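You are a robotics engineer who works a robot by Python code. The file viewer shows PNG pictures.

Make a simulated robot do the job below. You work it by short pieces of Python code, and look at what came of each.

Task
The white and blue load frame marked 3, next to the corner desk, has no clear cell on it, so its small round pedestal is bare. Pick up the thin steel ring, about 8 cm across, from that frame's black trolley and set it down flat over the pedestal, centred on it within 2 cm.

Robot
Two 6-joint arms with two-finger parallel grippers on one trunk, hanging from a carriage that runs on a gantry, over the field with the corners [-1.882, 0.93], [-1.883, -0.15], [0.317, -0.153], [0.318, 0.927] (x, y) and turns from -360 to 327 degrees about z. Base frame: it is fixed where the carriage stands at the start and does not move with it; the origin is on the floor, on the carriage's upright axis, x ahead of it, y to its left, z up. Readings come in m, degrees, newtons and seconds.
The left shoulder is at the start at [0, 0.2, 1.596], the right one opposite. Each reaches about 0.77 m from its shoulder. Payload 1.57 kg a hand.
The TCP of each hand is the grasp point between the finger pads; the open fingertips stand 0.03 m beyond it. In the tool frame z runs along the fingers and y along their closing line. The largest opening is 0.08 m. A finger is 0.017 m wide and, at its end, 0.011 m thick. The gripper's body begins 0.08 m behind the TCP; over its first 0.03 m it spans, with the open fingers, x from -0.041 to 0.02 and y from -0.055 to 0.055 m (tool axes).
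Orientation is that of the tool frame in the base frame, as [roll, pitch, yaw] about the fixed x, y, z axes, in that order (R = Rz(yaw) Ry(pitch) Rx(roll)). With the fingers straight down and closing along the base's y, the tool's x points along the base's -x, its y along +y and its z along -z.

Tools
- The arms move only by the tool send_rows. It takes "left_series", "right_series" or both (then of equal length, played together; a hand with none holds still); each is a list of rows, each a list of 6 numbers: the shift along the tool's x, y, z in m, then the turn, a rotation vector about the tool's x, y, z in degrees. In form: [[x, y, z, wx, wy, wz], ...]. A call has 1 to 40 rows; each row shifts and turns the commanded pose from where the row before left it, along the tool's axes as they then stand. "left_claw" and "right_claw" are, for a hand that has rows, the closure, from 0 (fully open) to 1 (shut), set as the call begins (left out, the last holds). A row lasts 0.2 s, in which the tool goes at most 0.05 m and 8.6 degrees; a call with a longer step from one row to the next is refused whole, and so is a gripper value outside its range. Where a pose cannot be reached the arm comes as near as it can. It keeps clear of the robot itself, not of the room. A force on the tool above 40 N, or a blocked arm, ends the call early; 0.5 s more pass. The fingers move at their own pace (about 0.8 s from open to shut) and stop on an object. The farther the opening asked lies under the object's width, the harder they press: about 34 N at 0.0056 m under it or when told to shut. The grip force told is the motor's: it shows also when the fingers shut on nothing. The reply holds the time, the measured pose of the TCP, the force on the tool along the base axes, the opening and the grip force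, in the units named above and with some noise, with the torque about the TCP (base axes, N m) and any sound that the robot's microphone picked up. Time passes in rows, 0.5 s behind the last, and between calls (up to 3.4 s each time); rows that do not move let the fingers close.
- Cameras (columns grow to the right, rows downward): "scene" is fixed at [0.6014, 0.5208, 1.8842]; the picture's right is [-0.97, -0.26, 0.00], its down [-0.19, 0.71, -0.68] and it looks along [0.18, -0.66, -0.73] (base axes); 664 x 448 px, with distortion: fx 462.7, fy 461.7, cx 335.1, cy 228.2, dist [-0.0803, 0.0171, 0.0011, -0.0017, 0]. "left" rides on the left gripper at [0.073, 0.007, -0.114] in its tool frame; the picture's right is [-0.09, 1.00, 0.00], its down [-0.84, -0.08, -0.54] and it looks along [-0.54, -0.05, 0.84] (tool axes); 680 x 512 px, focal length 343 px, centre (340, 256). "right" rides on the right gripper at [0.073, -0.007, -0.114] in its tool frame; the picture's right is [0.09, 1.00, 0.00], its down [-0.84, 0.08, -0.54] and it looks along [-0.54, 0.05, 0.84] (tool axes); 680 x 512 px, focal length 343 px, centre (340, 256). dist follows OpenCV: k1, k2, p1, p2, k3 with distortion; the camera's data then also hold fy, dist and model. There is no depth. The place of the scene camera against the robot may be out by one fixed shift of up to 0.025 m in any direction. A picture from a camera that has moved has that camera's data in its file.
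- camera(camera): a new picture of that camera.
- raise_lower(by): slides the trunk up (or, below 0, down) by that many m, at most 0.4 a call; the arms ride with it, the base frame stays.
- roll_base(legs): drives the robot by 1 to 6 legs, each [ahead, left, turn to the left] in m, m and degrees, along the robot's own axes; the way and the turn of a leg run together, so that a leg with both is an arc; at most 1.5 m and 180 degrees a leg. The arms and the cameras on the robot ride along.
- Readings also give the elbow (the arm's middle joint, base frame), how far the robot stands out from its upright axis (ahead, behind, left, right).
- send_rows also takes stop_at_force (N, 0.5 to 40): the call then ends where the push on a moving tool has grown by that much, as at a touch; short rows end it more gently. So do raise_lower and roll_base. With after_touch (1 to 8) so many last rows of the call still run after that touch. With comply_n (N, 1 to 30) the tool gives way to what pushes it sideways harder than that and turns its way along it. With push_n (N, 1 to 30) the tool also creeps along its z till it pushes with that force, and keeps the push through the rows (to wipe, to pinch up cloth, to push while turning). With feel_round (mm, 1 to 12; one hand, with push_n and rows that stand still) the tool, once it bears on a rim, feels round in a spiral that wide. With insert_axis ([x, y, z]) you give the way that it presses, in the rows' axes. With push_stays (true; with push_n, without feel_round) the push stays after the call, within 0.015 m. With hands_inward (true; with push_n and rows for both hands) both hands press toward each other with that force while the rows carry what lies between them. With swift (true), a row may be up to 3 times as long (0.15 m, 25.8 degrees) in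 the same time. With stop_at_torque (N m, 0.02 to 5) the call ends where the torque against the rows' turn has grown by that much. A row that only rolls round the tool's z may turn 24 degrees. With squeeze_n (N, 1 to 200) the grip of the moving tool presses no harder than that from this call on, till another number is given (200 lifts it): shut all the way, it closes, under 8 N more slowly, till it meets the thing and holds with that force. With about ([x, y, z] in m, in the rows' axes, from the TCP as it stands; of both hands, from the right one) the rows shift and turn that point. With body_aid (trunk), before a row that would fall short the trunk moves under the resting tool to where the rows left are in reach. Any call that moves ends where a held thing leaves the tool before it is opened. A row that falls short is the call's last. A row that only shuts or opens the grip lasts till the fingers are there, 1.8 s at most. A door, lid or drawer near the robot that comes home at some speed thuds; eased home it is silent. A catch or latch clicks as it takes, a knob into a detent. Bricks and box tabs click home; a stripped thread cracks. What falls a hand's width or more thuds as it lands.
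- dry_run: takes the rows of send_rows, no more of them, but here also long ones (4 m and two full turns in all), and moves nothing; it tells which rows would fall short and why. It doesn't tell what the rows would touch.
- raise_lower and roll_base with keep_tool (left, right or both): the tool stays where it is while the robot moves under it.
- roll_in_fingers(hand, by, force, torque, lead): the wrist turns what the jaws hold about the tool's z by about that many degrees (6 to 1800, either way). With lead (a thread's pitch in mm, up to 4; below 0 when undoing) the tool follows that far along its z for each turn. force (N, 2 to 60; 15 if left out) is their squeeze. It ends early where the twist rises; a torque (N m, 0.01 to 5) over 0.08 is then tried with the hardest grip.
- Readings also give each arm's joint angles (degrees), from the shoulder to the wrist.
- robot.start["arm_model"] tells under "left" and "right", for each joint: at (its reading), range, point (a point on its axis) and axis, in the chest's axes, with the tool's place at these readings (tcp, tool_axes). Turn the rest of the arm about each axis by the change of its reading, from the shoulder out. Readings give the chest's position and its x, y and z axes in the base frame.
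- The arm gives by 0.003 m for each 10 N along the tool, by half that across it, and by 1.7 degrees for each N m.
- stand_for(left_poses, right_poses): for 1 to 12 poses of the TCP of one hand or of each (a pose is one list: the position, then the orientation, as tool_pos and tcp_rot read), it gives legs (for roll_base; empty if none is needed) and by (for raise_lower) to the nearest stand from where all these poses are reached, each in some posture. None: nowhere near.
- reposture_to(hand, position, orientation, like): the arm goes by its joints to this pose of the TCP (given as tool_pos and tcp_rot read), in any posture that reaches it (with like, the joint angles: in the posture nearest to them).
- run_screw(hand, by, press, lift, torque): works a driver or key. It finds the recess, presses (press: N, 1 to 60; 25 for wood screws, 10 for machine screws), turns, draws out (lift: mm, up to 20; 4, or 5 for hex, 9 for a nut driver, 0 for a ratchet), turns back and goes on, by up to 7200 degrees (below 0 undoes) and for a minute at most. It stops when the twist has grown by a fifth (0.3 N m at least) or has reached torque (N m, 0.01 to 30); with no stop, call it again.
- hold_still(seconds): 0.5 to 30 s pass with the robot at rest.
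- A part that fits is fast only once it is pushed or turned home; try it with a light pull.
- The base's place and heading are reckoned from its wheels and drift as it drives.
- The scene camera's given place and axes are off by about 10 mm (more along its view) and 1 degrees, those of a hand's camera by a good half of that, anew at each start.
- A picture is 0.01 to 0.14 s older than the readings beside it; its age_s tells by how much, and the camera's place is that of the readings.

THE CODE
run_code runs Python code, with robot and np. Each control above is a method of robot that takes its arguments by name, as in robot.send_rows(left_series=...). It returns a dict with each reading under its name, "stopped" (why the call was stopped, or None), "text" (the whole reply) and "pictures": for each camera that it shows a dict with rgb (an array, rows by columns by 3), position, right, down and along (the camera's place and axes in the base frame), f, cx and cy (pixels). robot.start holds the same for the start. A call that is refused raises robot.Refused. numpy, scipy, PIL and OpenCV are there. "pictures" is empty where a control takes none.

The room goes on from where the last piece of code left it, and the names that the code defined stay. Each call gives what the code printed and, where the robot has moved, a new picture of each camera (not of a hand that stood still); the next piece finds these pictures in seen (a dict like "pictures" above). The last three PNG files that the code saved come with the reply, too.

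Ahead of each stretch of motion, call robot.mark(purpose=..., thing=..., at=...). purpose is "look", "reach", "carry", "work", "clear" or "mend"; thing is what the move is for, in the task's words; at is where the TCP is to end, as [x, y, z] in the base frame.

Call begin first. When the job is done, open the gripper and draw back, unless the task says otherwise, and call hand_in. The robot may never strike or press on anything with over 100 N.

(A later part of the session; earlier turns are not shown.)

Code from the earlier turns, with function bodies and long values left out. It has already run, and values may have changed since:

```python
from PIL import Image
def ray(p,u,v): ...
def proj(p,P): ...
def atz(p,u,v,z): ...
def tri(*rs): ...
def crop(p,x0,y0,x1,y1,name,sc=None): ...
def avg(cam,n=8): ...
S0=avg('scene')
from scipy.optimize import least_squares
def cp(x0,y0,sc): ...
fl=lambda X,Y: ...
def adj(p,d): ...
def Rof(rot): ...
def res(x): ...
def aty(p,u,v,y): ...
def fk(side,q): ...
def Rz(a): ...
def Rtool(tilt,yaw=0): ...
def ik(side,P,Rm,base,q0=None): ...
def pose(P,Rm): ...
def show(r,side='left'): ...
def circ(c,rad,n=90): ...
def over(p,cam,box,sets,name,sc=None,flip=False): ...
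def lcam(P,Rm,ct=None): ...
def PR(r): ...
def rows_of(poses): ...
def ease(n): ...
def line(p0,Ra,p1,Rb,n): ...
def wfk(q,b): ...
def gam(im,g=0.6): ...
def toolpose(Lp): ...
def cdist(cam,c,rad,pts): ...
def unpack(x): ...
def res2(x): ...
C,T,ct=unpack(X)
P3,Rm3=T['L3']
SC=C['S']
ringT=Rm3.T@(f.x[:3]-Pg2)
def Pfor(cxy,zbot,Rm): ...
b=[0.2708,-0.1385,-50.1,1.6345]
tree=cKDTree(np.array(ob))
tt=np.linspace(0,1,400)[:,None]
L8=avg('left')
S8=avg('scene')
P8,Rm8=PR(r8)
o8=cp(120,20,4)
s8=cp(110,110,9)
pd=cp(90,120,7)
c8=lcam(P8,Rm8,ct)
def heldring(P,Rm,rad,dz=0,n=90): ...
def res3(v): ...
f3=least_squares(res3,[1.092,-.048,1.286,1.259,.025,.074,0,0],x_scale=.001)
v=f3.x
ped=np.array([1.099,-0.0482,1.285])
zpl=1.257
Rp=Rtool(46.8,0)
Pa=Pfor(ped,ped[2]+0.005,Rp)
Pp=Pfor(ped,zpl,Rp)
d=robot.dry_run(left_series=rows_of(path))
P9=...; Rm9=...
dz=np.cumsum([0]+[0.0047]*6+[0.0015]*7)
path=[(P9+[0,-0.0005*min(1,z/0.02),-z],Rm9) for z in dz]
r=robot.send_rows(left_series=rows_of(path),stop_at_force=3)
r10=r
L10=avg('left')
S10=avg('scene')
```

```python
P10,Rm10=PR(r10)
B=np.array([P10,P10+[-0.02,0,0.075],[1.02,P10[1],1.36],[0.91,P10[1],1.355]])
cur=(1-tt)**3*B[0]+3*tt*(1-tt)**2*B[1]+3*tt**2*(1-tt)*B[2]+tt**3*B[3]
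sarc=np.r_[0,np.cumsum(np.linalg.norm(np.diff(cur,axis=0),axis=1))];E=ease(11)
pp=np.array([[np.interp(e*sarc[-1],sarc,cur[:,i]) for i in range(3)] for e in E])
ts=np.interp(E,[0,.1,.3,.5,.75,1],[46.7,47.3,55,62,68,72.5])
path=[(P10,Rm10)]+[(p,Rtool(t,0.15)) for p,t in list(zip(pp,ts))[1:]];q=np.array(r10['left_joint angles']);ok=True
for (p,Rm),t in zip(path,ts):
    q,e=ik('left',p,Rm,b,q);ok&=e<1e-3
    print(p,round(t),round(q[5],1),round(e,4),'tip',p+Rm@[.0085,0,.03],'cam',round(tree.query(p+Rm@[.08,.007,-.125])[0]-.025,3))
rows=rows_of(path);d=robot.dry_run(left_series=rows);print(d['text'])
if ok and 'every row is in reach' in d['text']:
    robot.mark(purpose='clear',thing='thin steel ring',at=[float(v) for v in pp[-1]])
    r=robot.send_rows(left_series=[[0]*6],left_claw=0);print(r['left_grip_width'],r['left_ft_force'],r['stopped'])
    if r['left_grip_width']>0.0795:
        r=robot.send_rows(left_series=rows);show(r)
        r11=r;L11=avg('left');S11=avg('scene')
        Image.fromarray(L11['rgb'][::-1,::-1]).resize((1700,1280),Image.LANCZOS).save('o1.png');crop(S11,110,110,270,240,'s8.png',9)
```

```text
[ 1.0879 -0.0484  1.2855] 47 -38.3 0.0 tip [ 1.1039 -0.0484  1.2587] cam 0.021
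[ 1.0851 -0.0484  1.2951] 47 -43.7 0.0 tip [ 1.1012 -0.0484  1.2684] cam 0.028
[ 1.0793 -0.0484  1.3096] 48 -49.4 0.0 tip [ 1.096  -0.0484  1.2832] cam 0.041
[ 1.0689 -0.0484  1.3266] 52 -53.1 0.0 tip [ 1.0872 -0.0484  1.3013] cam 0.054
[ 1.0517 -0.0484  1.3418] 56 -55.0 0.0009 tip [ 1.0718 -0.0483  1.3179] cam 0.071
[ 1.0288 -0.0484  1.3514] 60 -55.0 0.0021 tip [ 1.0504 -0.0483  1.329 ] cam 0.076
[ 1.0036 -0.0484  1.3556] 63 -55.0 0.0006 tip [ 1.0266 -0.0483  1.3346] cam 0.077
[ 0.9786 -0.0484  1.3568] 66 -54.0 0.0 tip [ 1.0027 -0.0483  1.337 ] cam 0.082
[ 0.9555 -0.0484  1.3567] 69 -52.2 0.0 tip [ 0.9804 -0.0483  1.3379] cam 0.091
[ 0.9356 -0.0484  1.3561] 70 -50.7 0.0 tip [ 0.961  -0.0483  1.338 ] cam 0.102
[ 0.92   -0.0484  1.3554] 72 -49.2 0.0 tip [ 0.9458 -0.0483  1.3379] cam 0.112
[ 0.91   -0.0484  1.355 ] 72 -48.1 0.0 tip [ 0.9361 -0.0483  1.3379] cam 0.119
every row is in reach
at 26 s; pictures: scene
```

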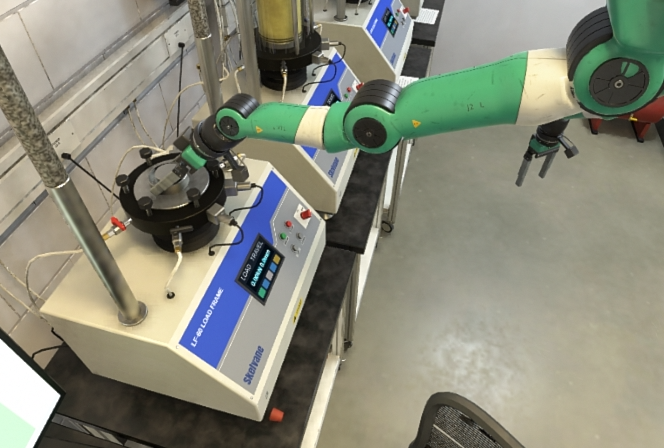

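```python
ts=[46.7,47,48.5,52.5,57.5,62,65,67,68.5,69.3,69.7,70]
path=[(P10,Rm10)]+[(p,Rtool(t,0.15)) for p,t in list(zip(pp,ts))[1:]];q=np.array(r10['left_joint angles']);ok=True
for p,Rm in path:
    q,e=ik('left',p,Rm,b,q);ok&=e<1e-3;print(round(q[5],1),end=' ')
rows=rows_of(path);d=robot.dry_run(left_series=rows);print(d['text'])
if ok and 'every row is in reach' in d['text']:
    robot.mark(purpose='clear',thing='thin steel ring',at=[float(v) for v in pp[-1]])
    r=robot.send_rows(left_series=[[0]*6],left_claw=0);print(r['left_grip_width'],r['left_ft_force'],r['stopped'])
    if r['left_grip_width']>0.0795:
        r=robot.send_rows(left_series=rows);show(r)
        r11=r;L11=avg('left');S11=avg('scene')
        Image.fromarray(L11['rgb'][::-1,::-1]).resize((1700,1280),Image.LANCZOS).save('o1.png');crop(S11,110,110,270,240,'s8.png',9)
```

```text
-38.3 -43.7 -49.1 -52.2 -53.3 -53.0 -52.9 -52.8 -52.5 -52.5 -52.7 -52.6 every row is in reach
0.0801 [-0.9, -0.2, 0.0] None
stopped None
time 29.6
left_tool_pos [0.9093, -0.0488, 1.3565]
left_tcp_rot [179.8, 69.6, 179.7]
left_ft_force [0.9, -0.5, -0.7]
left_ft_torque [0.02, 0.01, 0.01]
left_grip_width 0.0801
left_finger_force 0.2
left_joint angles [42.4, 5.0, 0.0, 117.4, -8.9, -53.2, 7.9]
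left_elbow [0.483, -0.0189, 1.3362]
left joints allow a turn about the tool's z of [180.0, -160.0]
trunk travel left (down, up) [-0.634, 0.002]
robot x, y, heading [0.271, -0.14, -50.1]
stands out [0.407, 0.094, 0.604, 0.321]
chest position [0.2708, -0.1385, 1.6346]
s8.png origin 110 110 scale 9
at 30 s; pictures: scene, left, o1.png, s8.png
```

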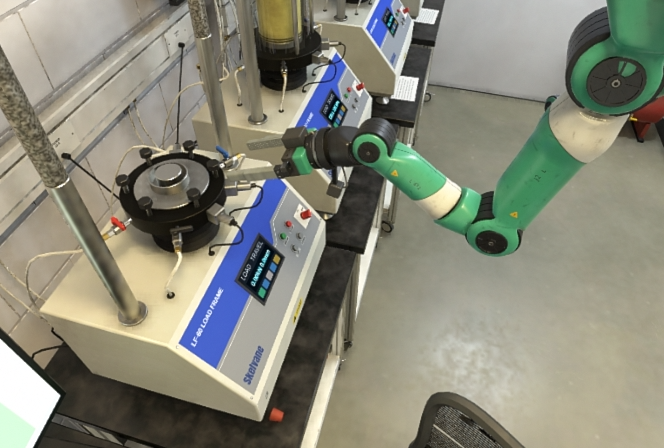

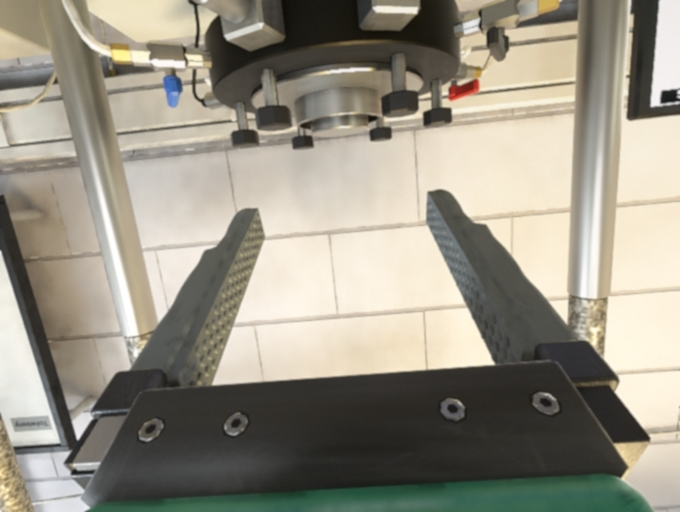

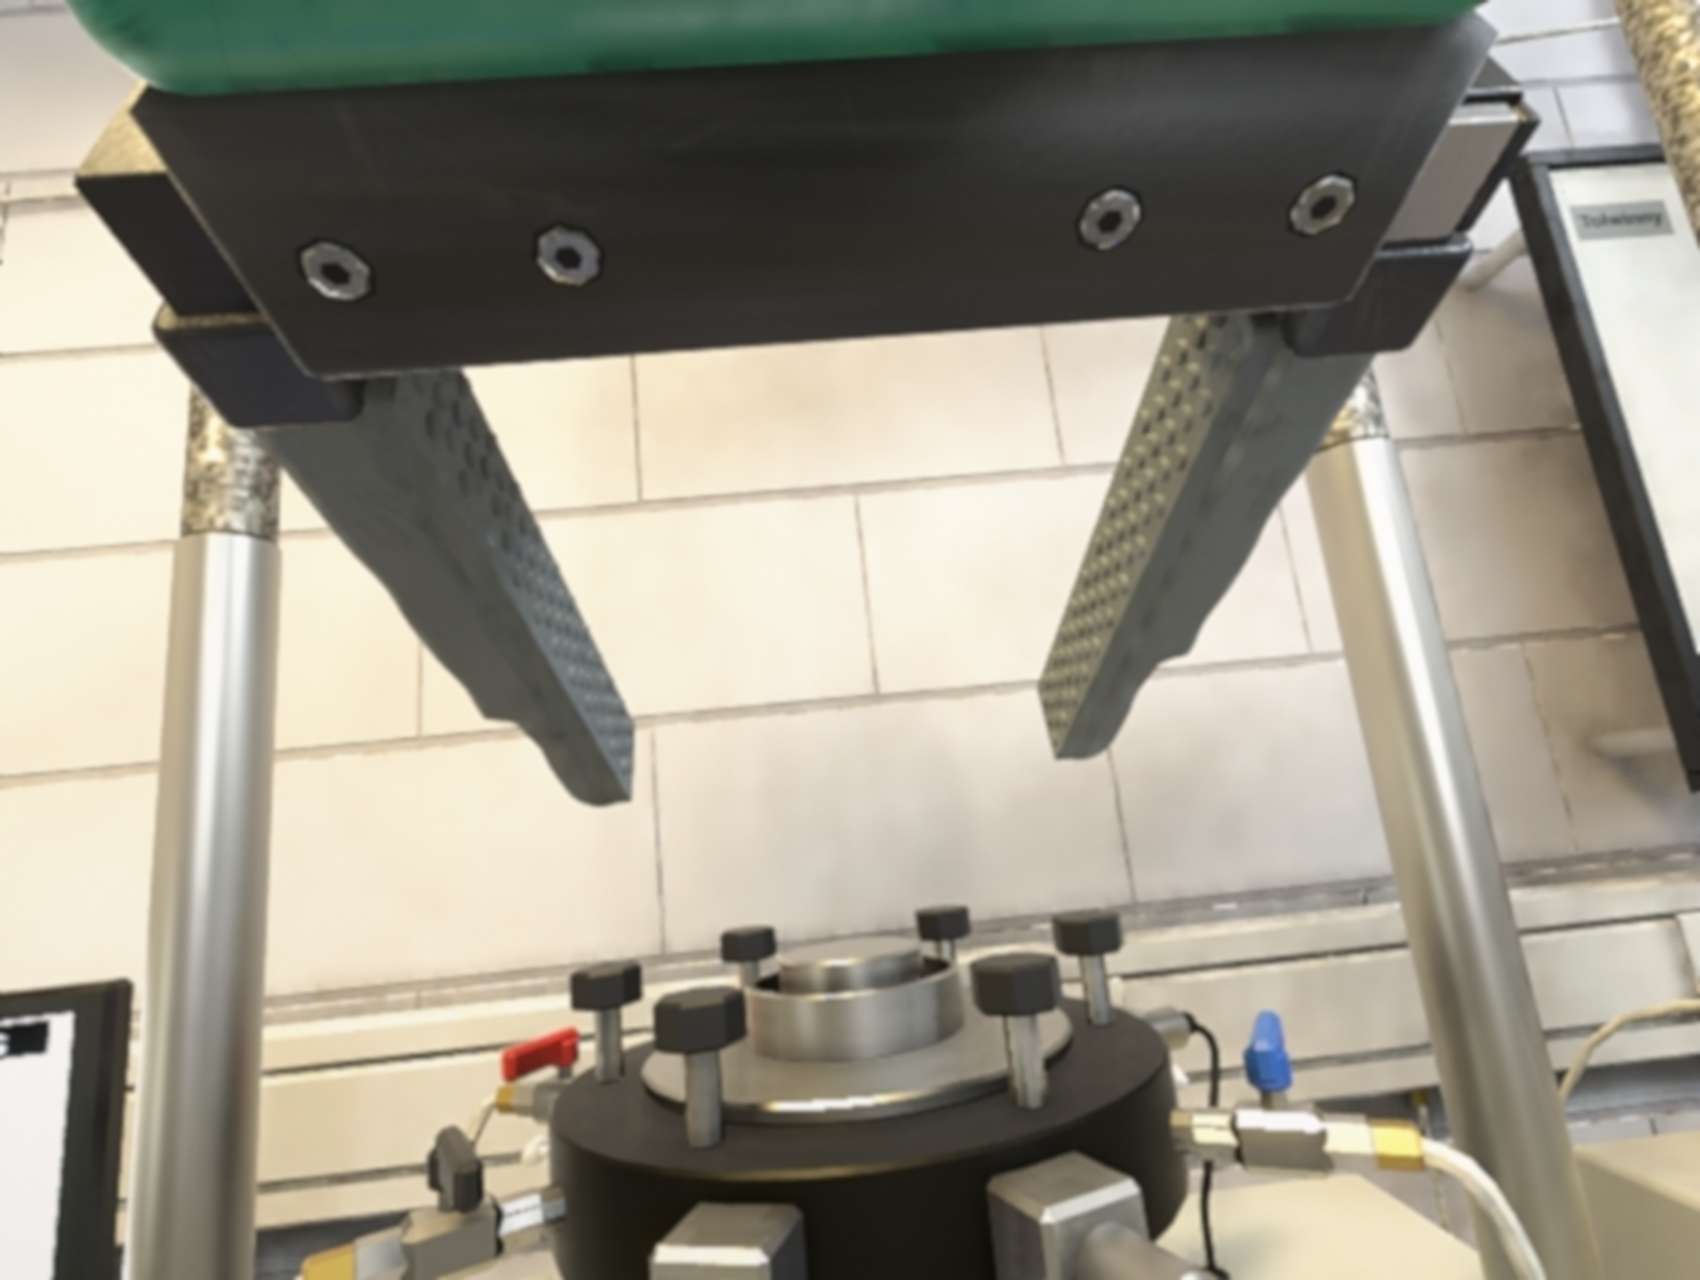

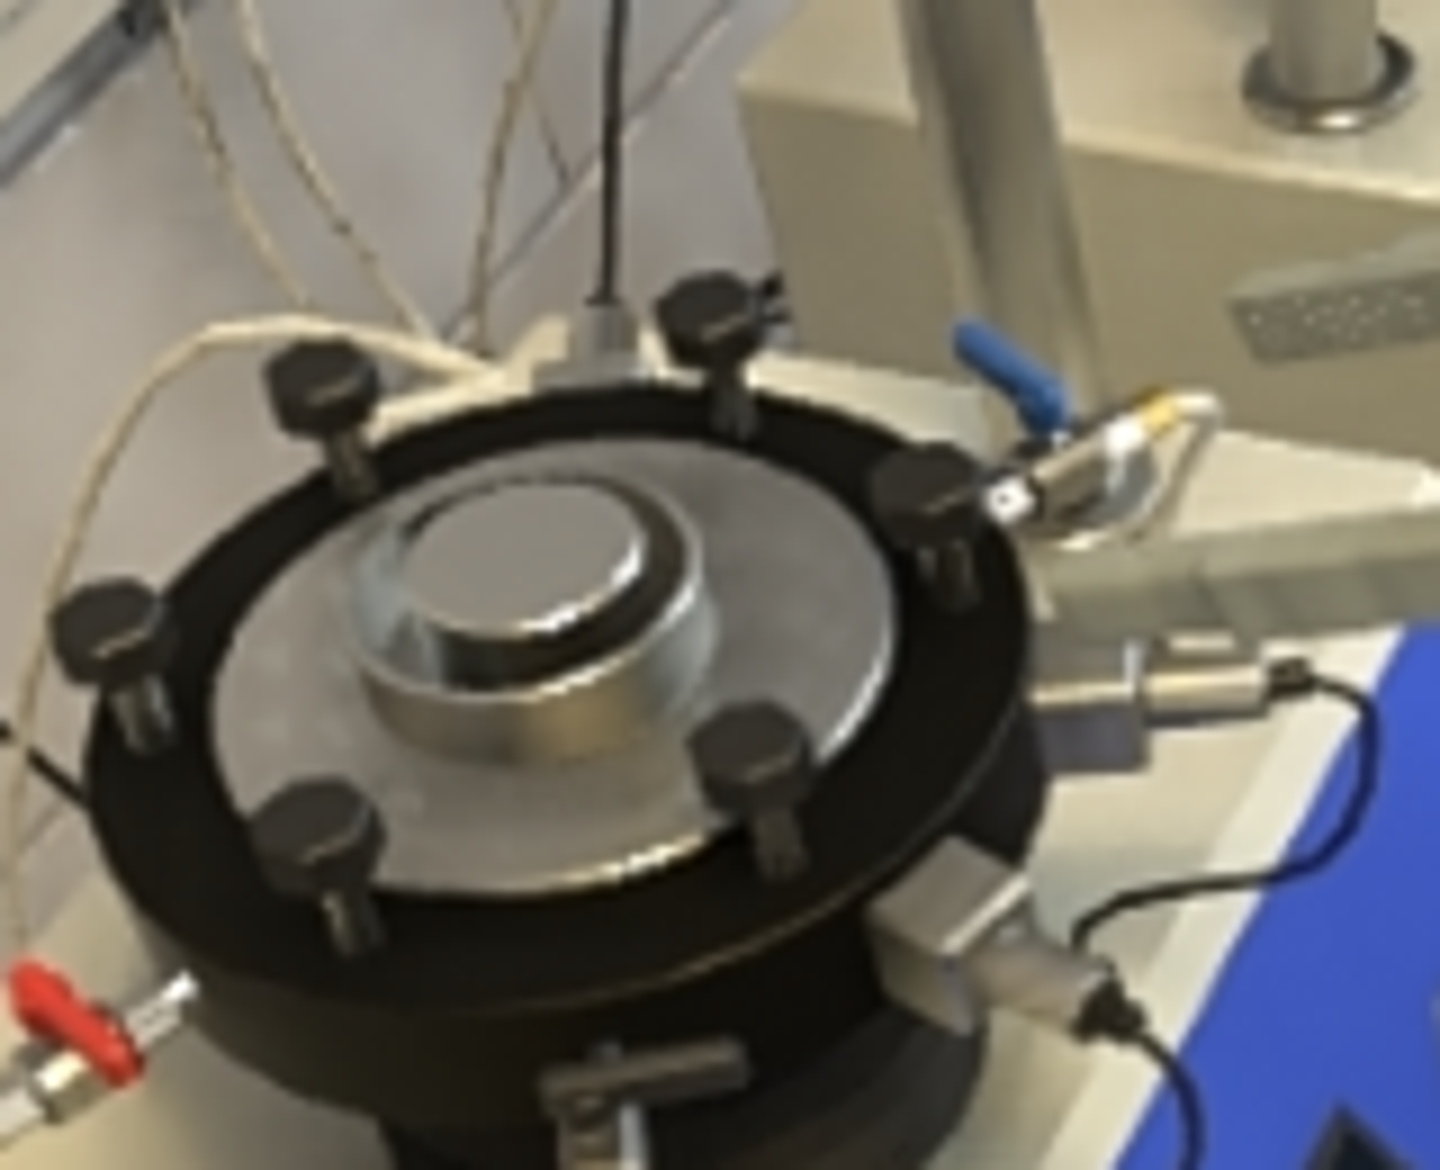

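```python
g1=least_squares(lambda v:cdist(SC,[v[0],v[1],zpl],v[2],[pd(*t) for t in[(302,490),(838,410),(640,271),(500,626),(660,598),(420,327)]]),[1.09,-.048,.074],x_scale=.001).x
g2=least_squares(lambda v:cdist(SC,[v[0],v[1],zpl+.019],v[2],[s8(*t) for t in[(348,615),(695,565),(560,685),(450,697),(560,470),(410,510)]]),[1.09,-.048,.037],x_scale=.001).x
print(g1,g2,'offset',np.linalg.norm(g1[:2]-g2[:2]))
A=S0['rgb'].astype(float);Bn=S11['rgb'].astype(float);Bn*=np.median(A/(Bn+1e-3))
Image.fromarray(np.clip(np.abs(A-Bn)*3,0,255).astype(np.uint8)).resize((1328,896)).save('diff.png')
```

```text
[ 1.0913 -0.0478  0.0755] [ 1.0956 -0.0501  0.038 ] offset 0.0047609072134580654
at 30 s; pictures: diff.png
```

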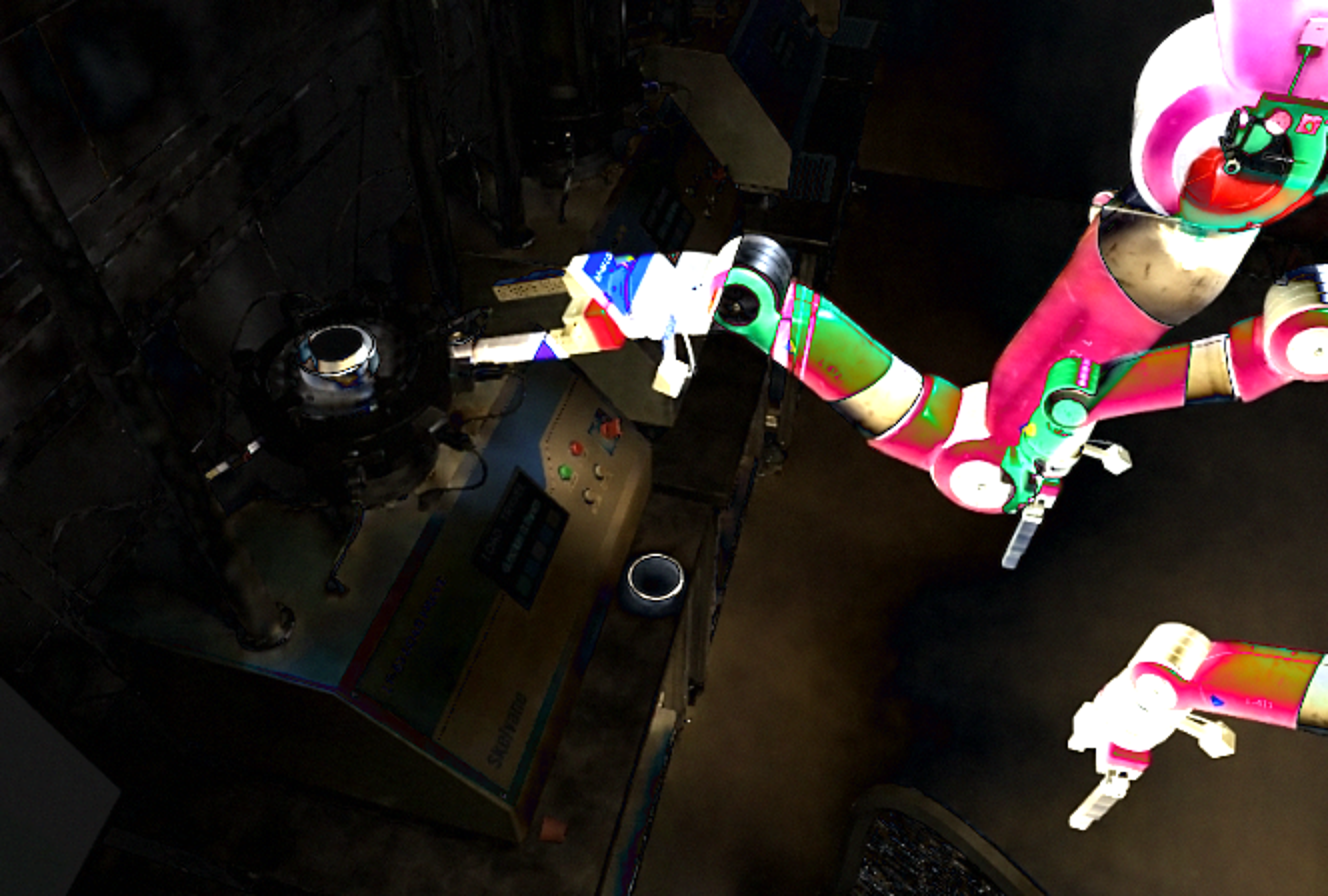

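Request:
hand_in()

```text
Handed in.
```

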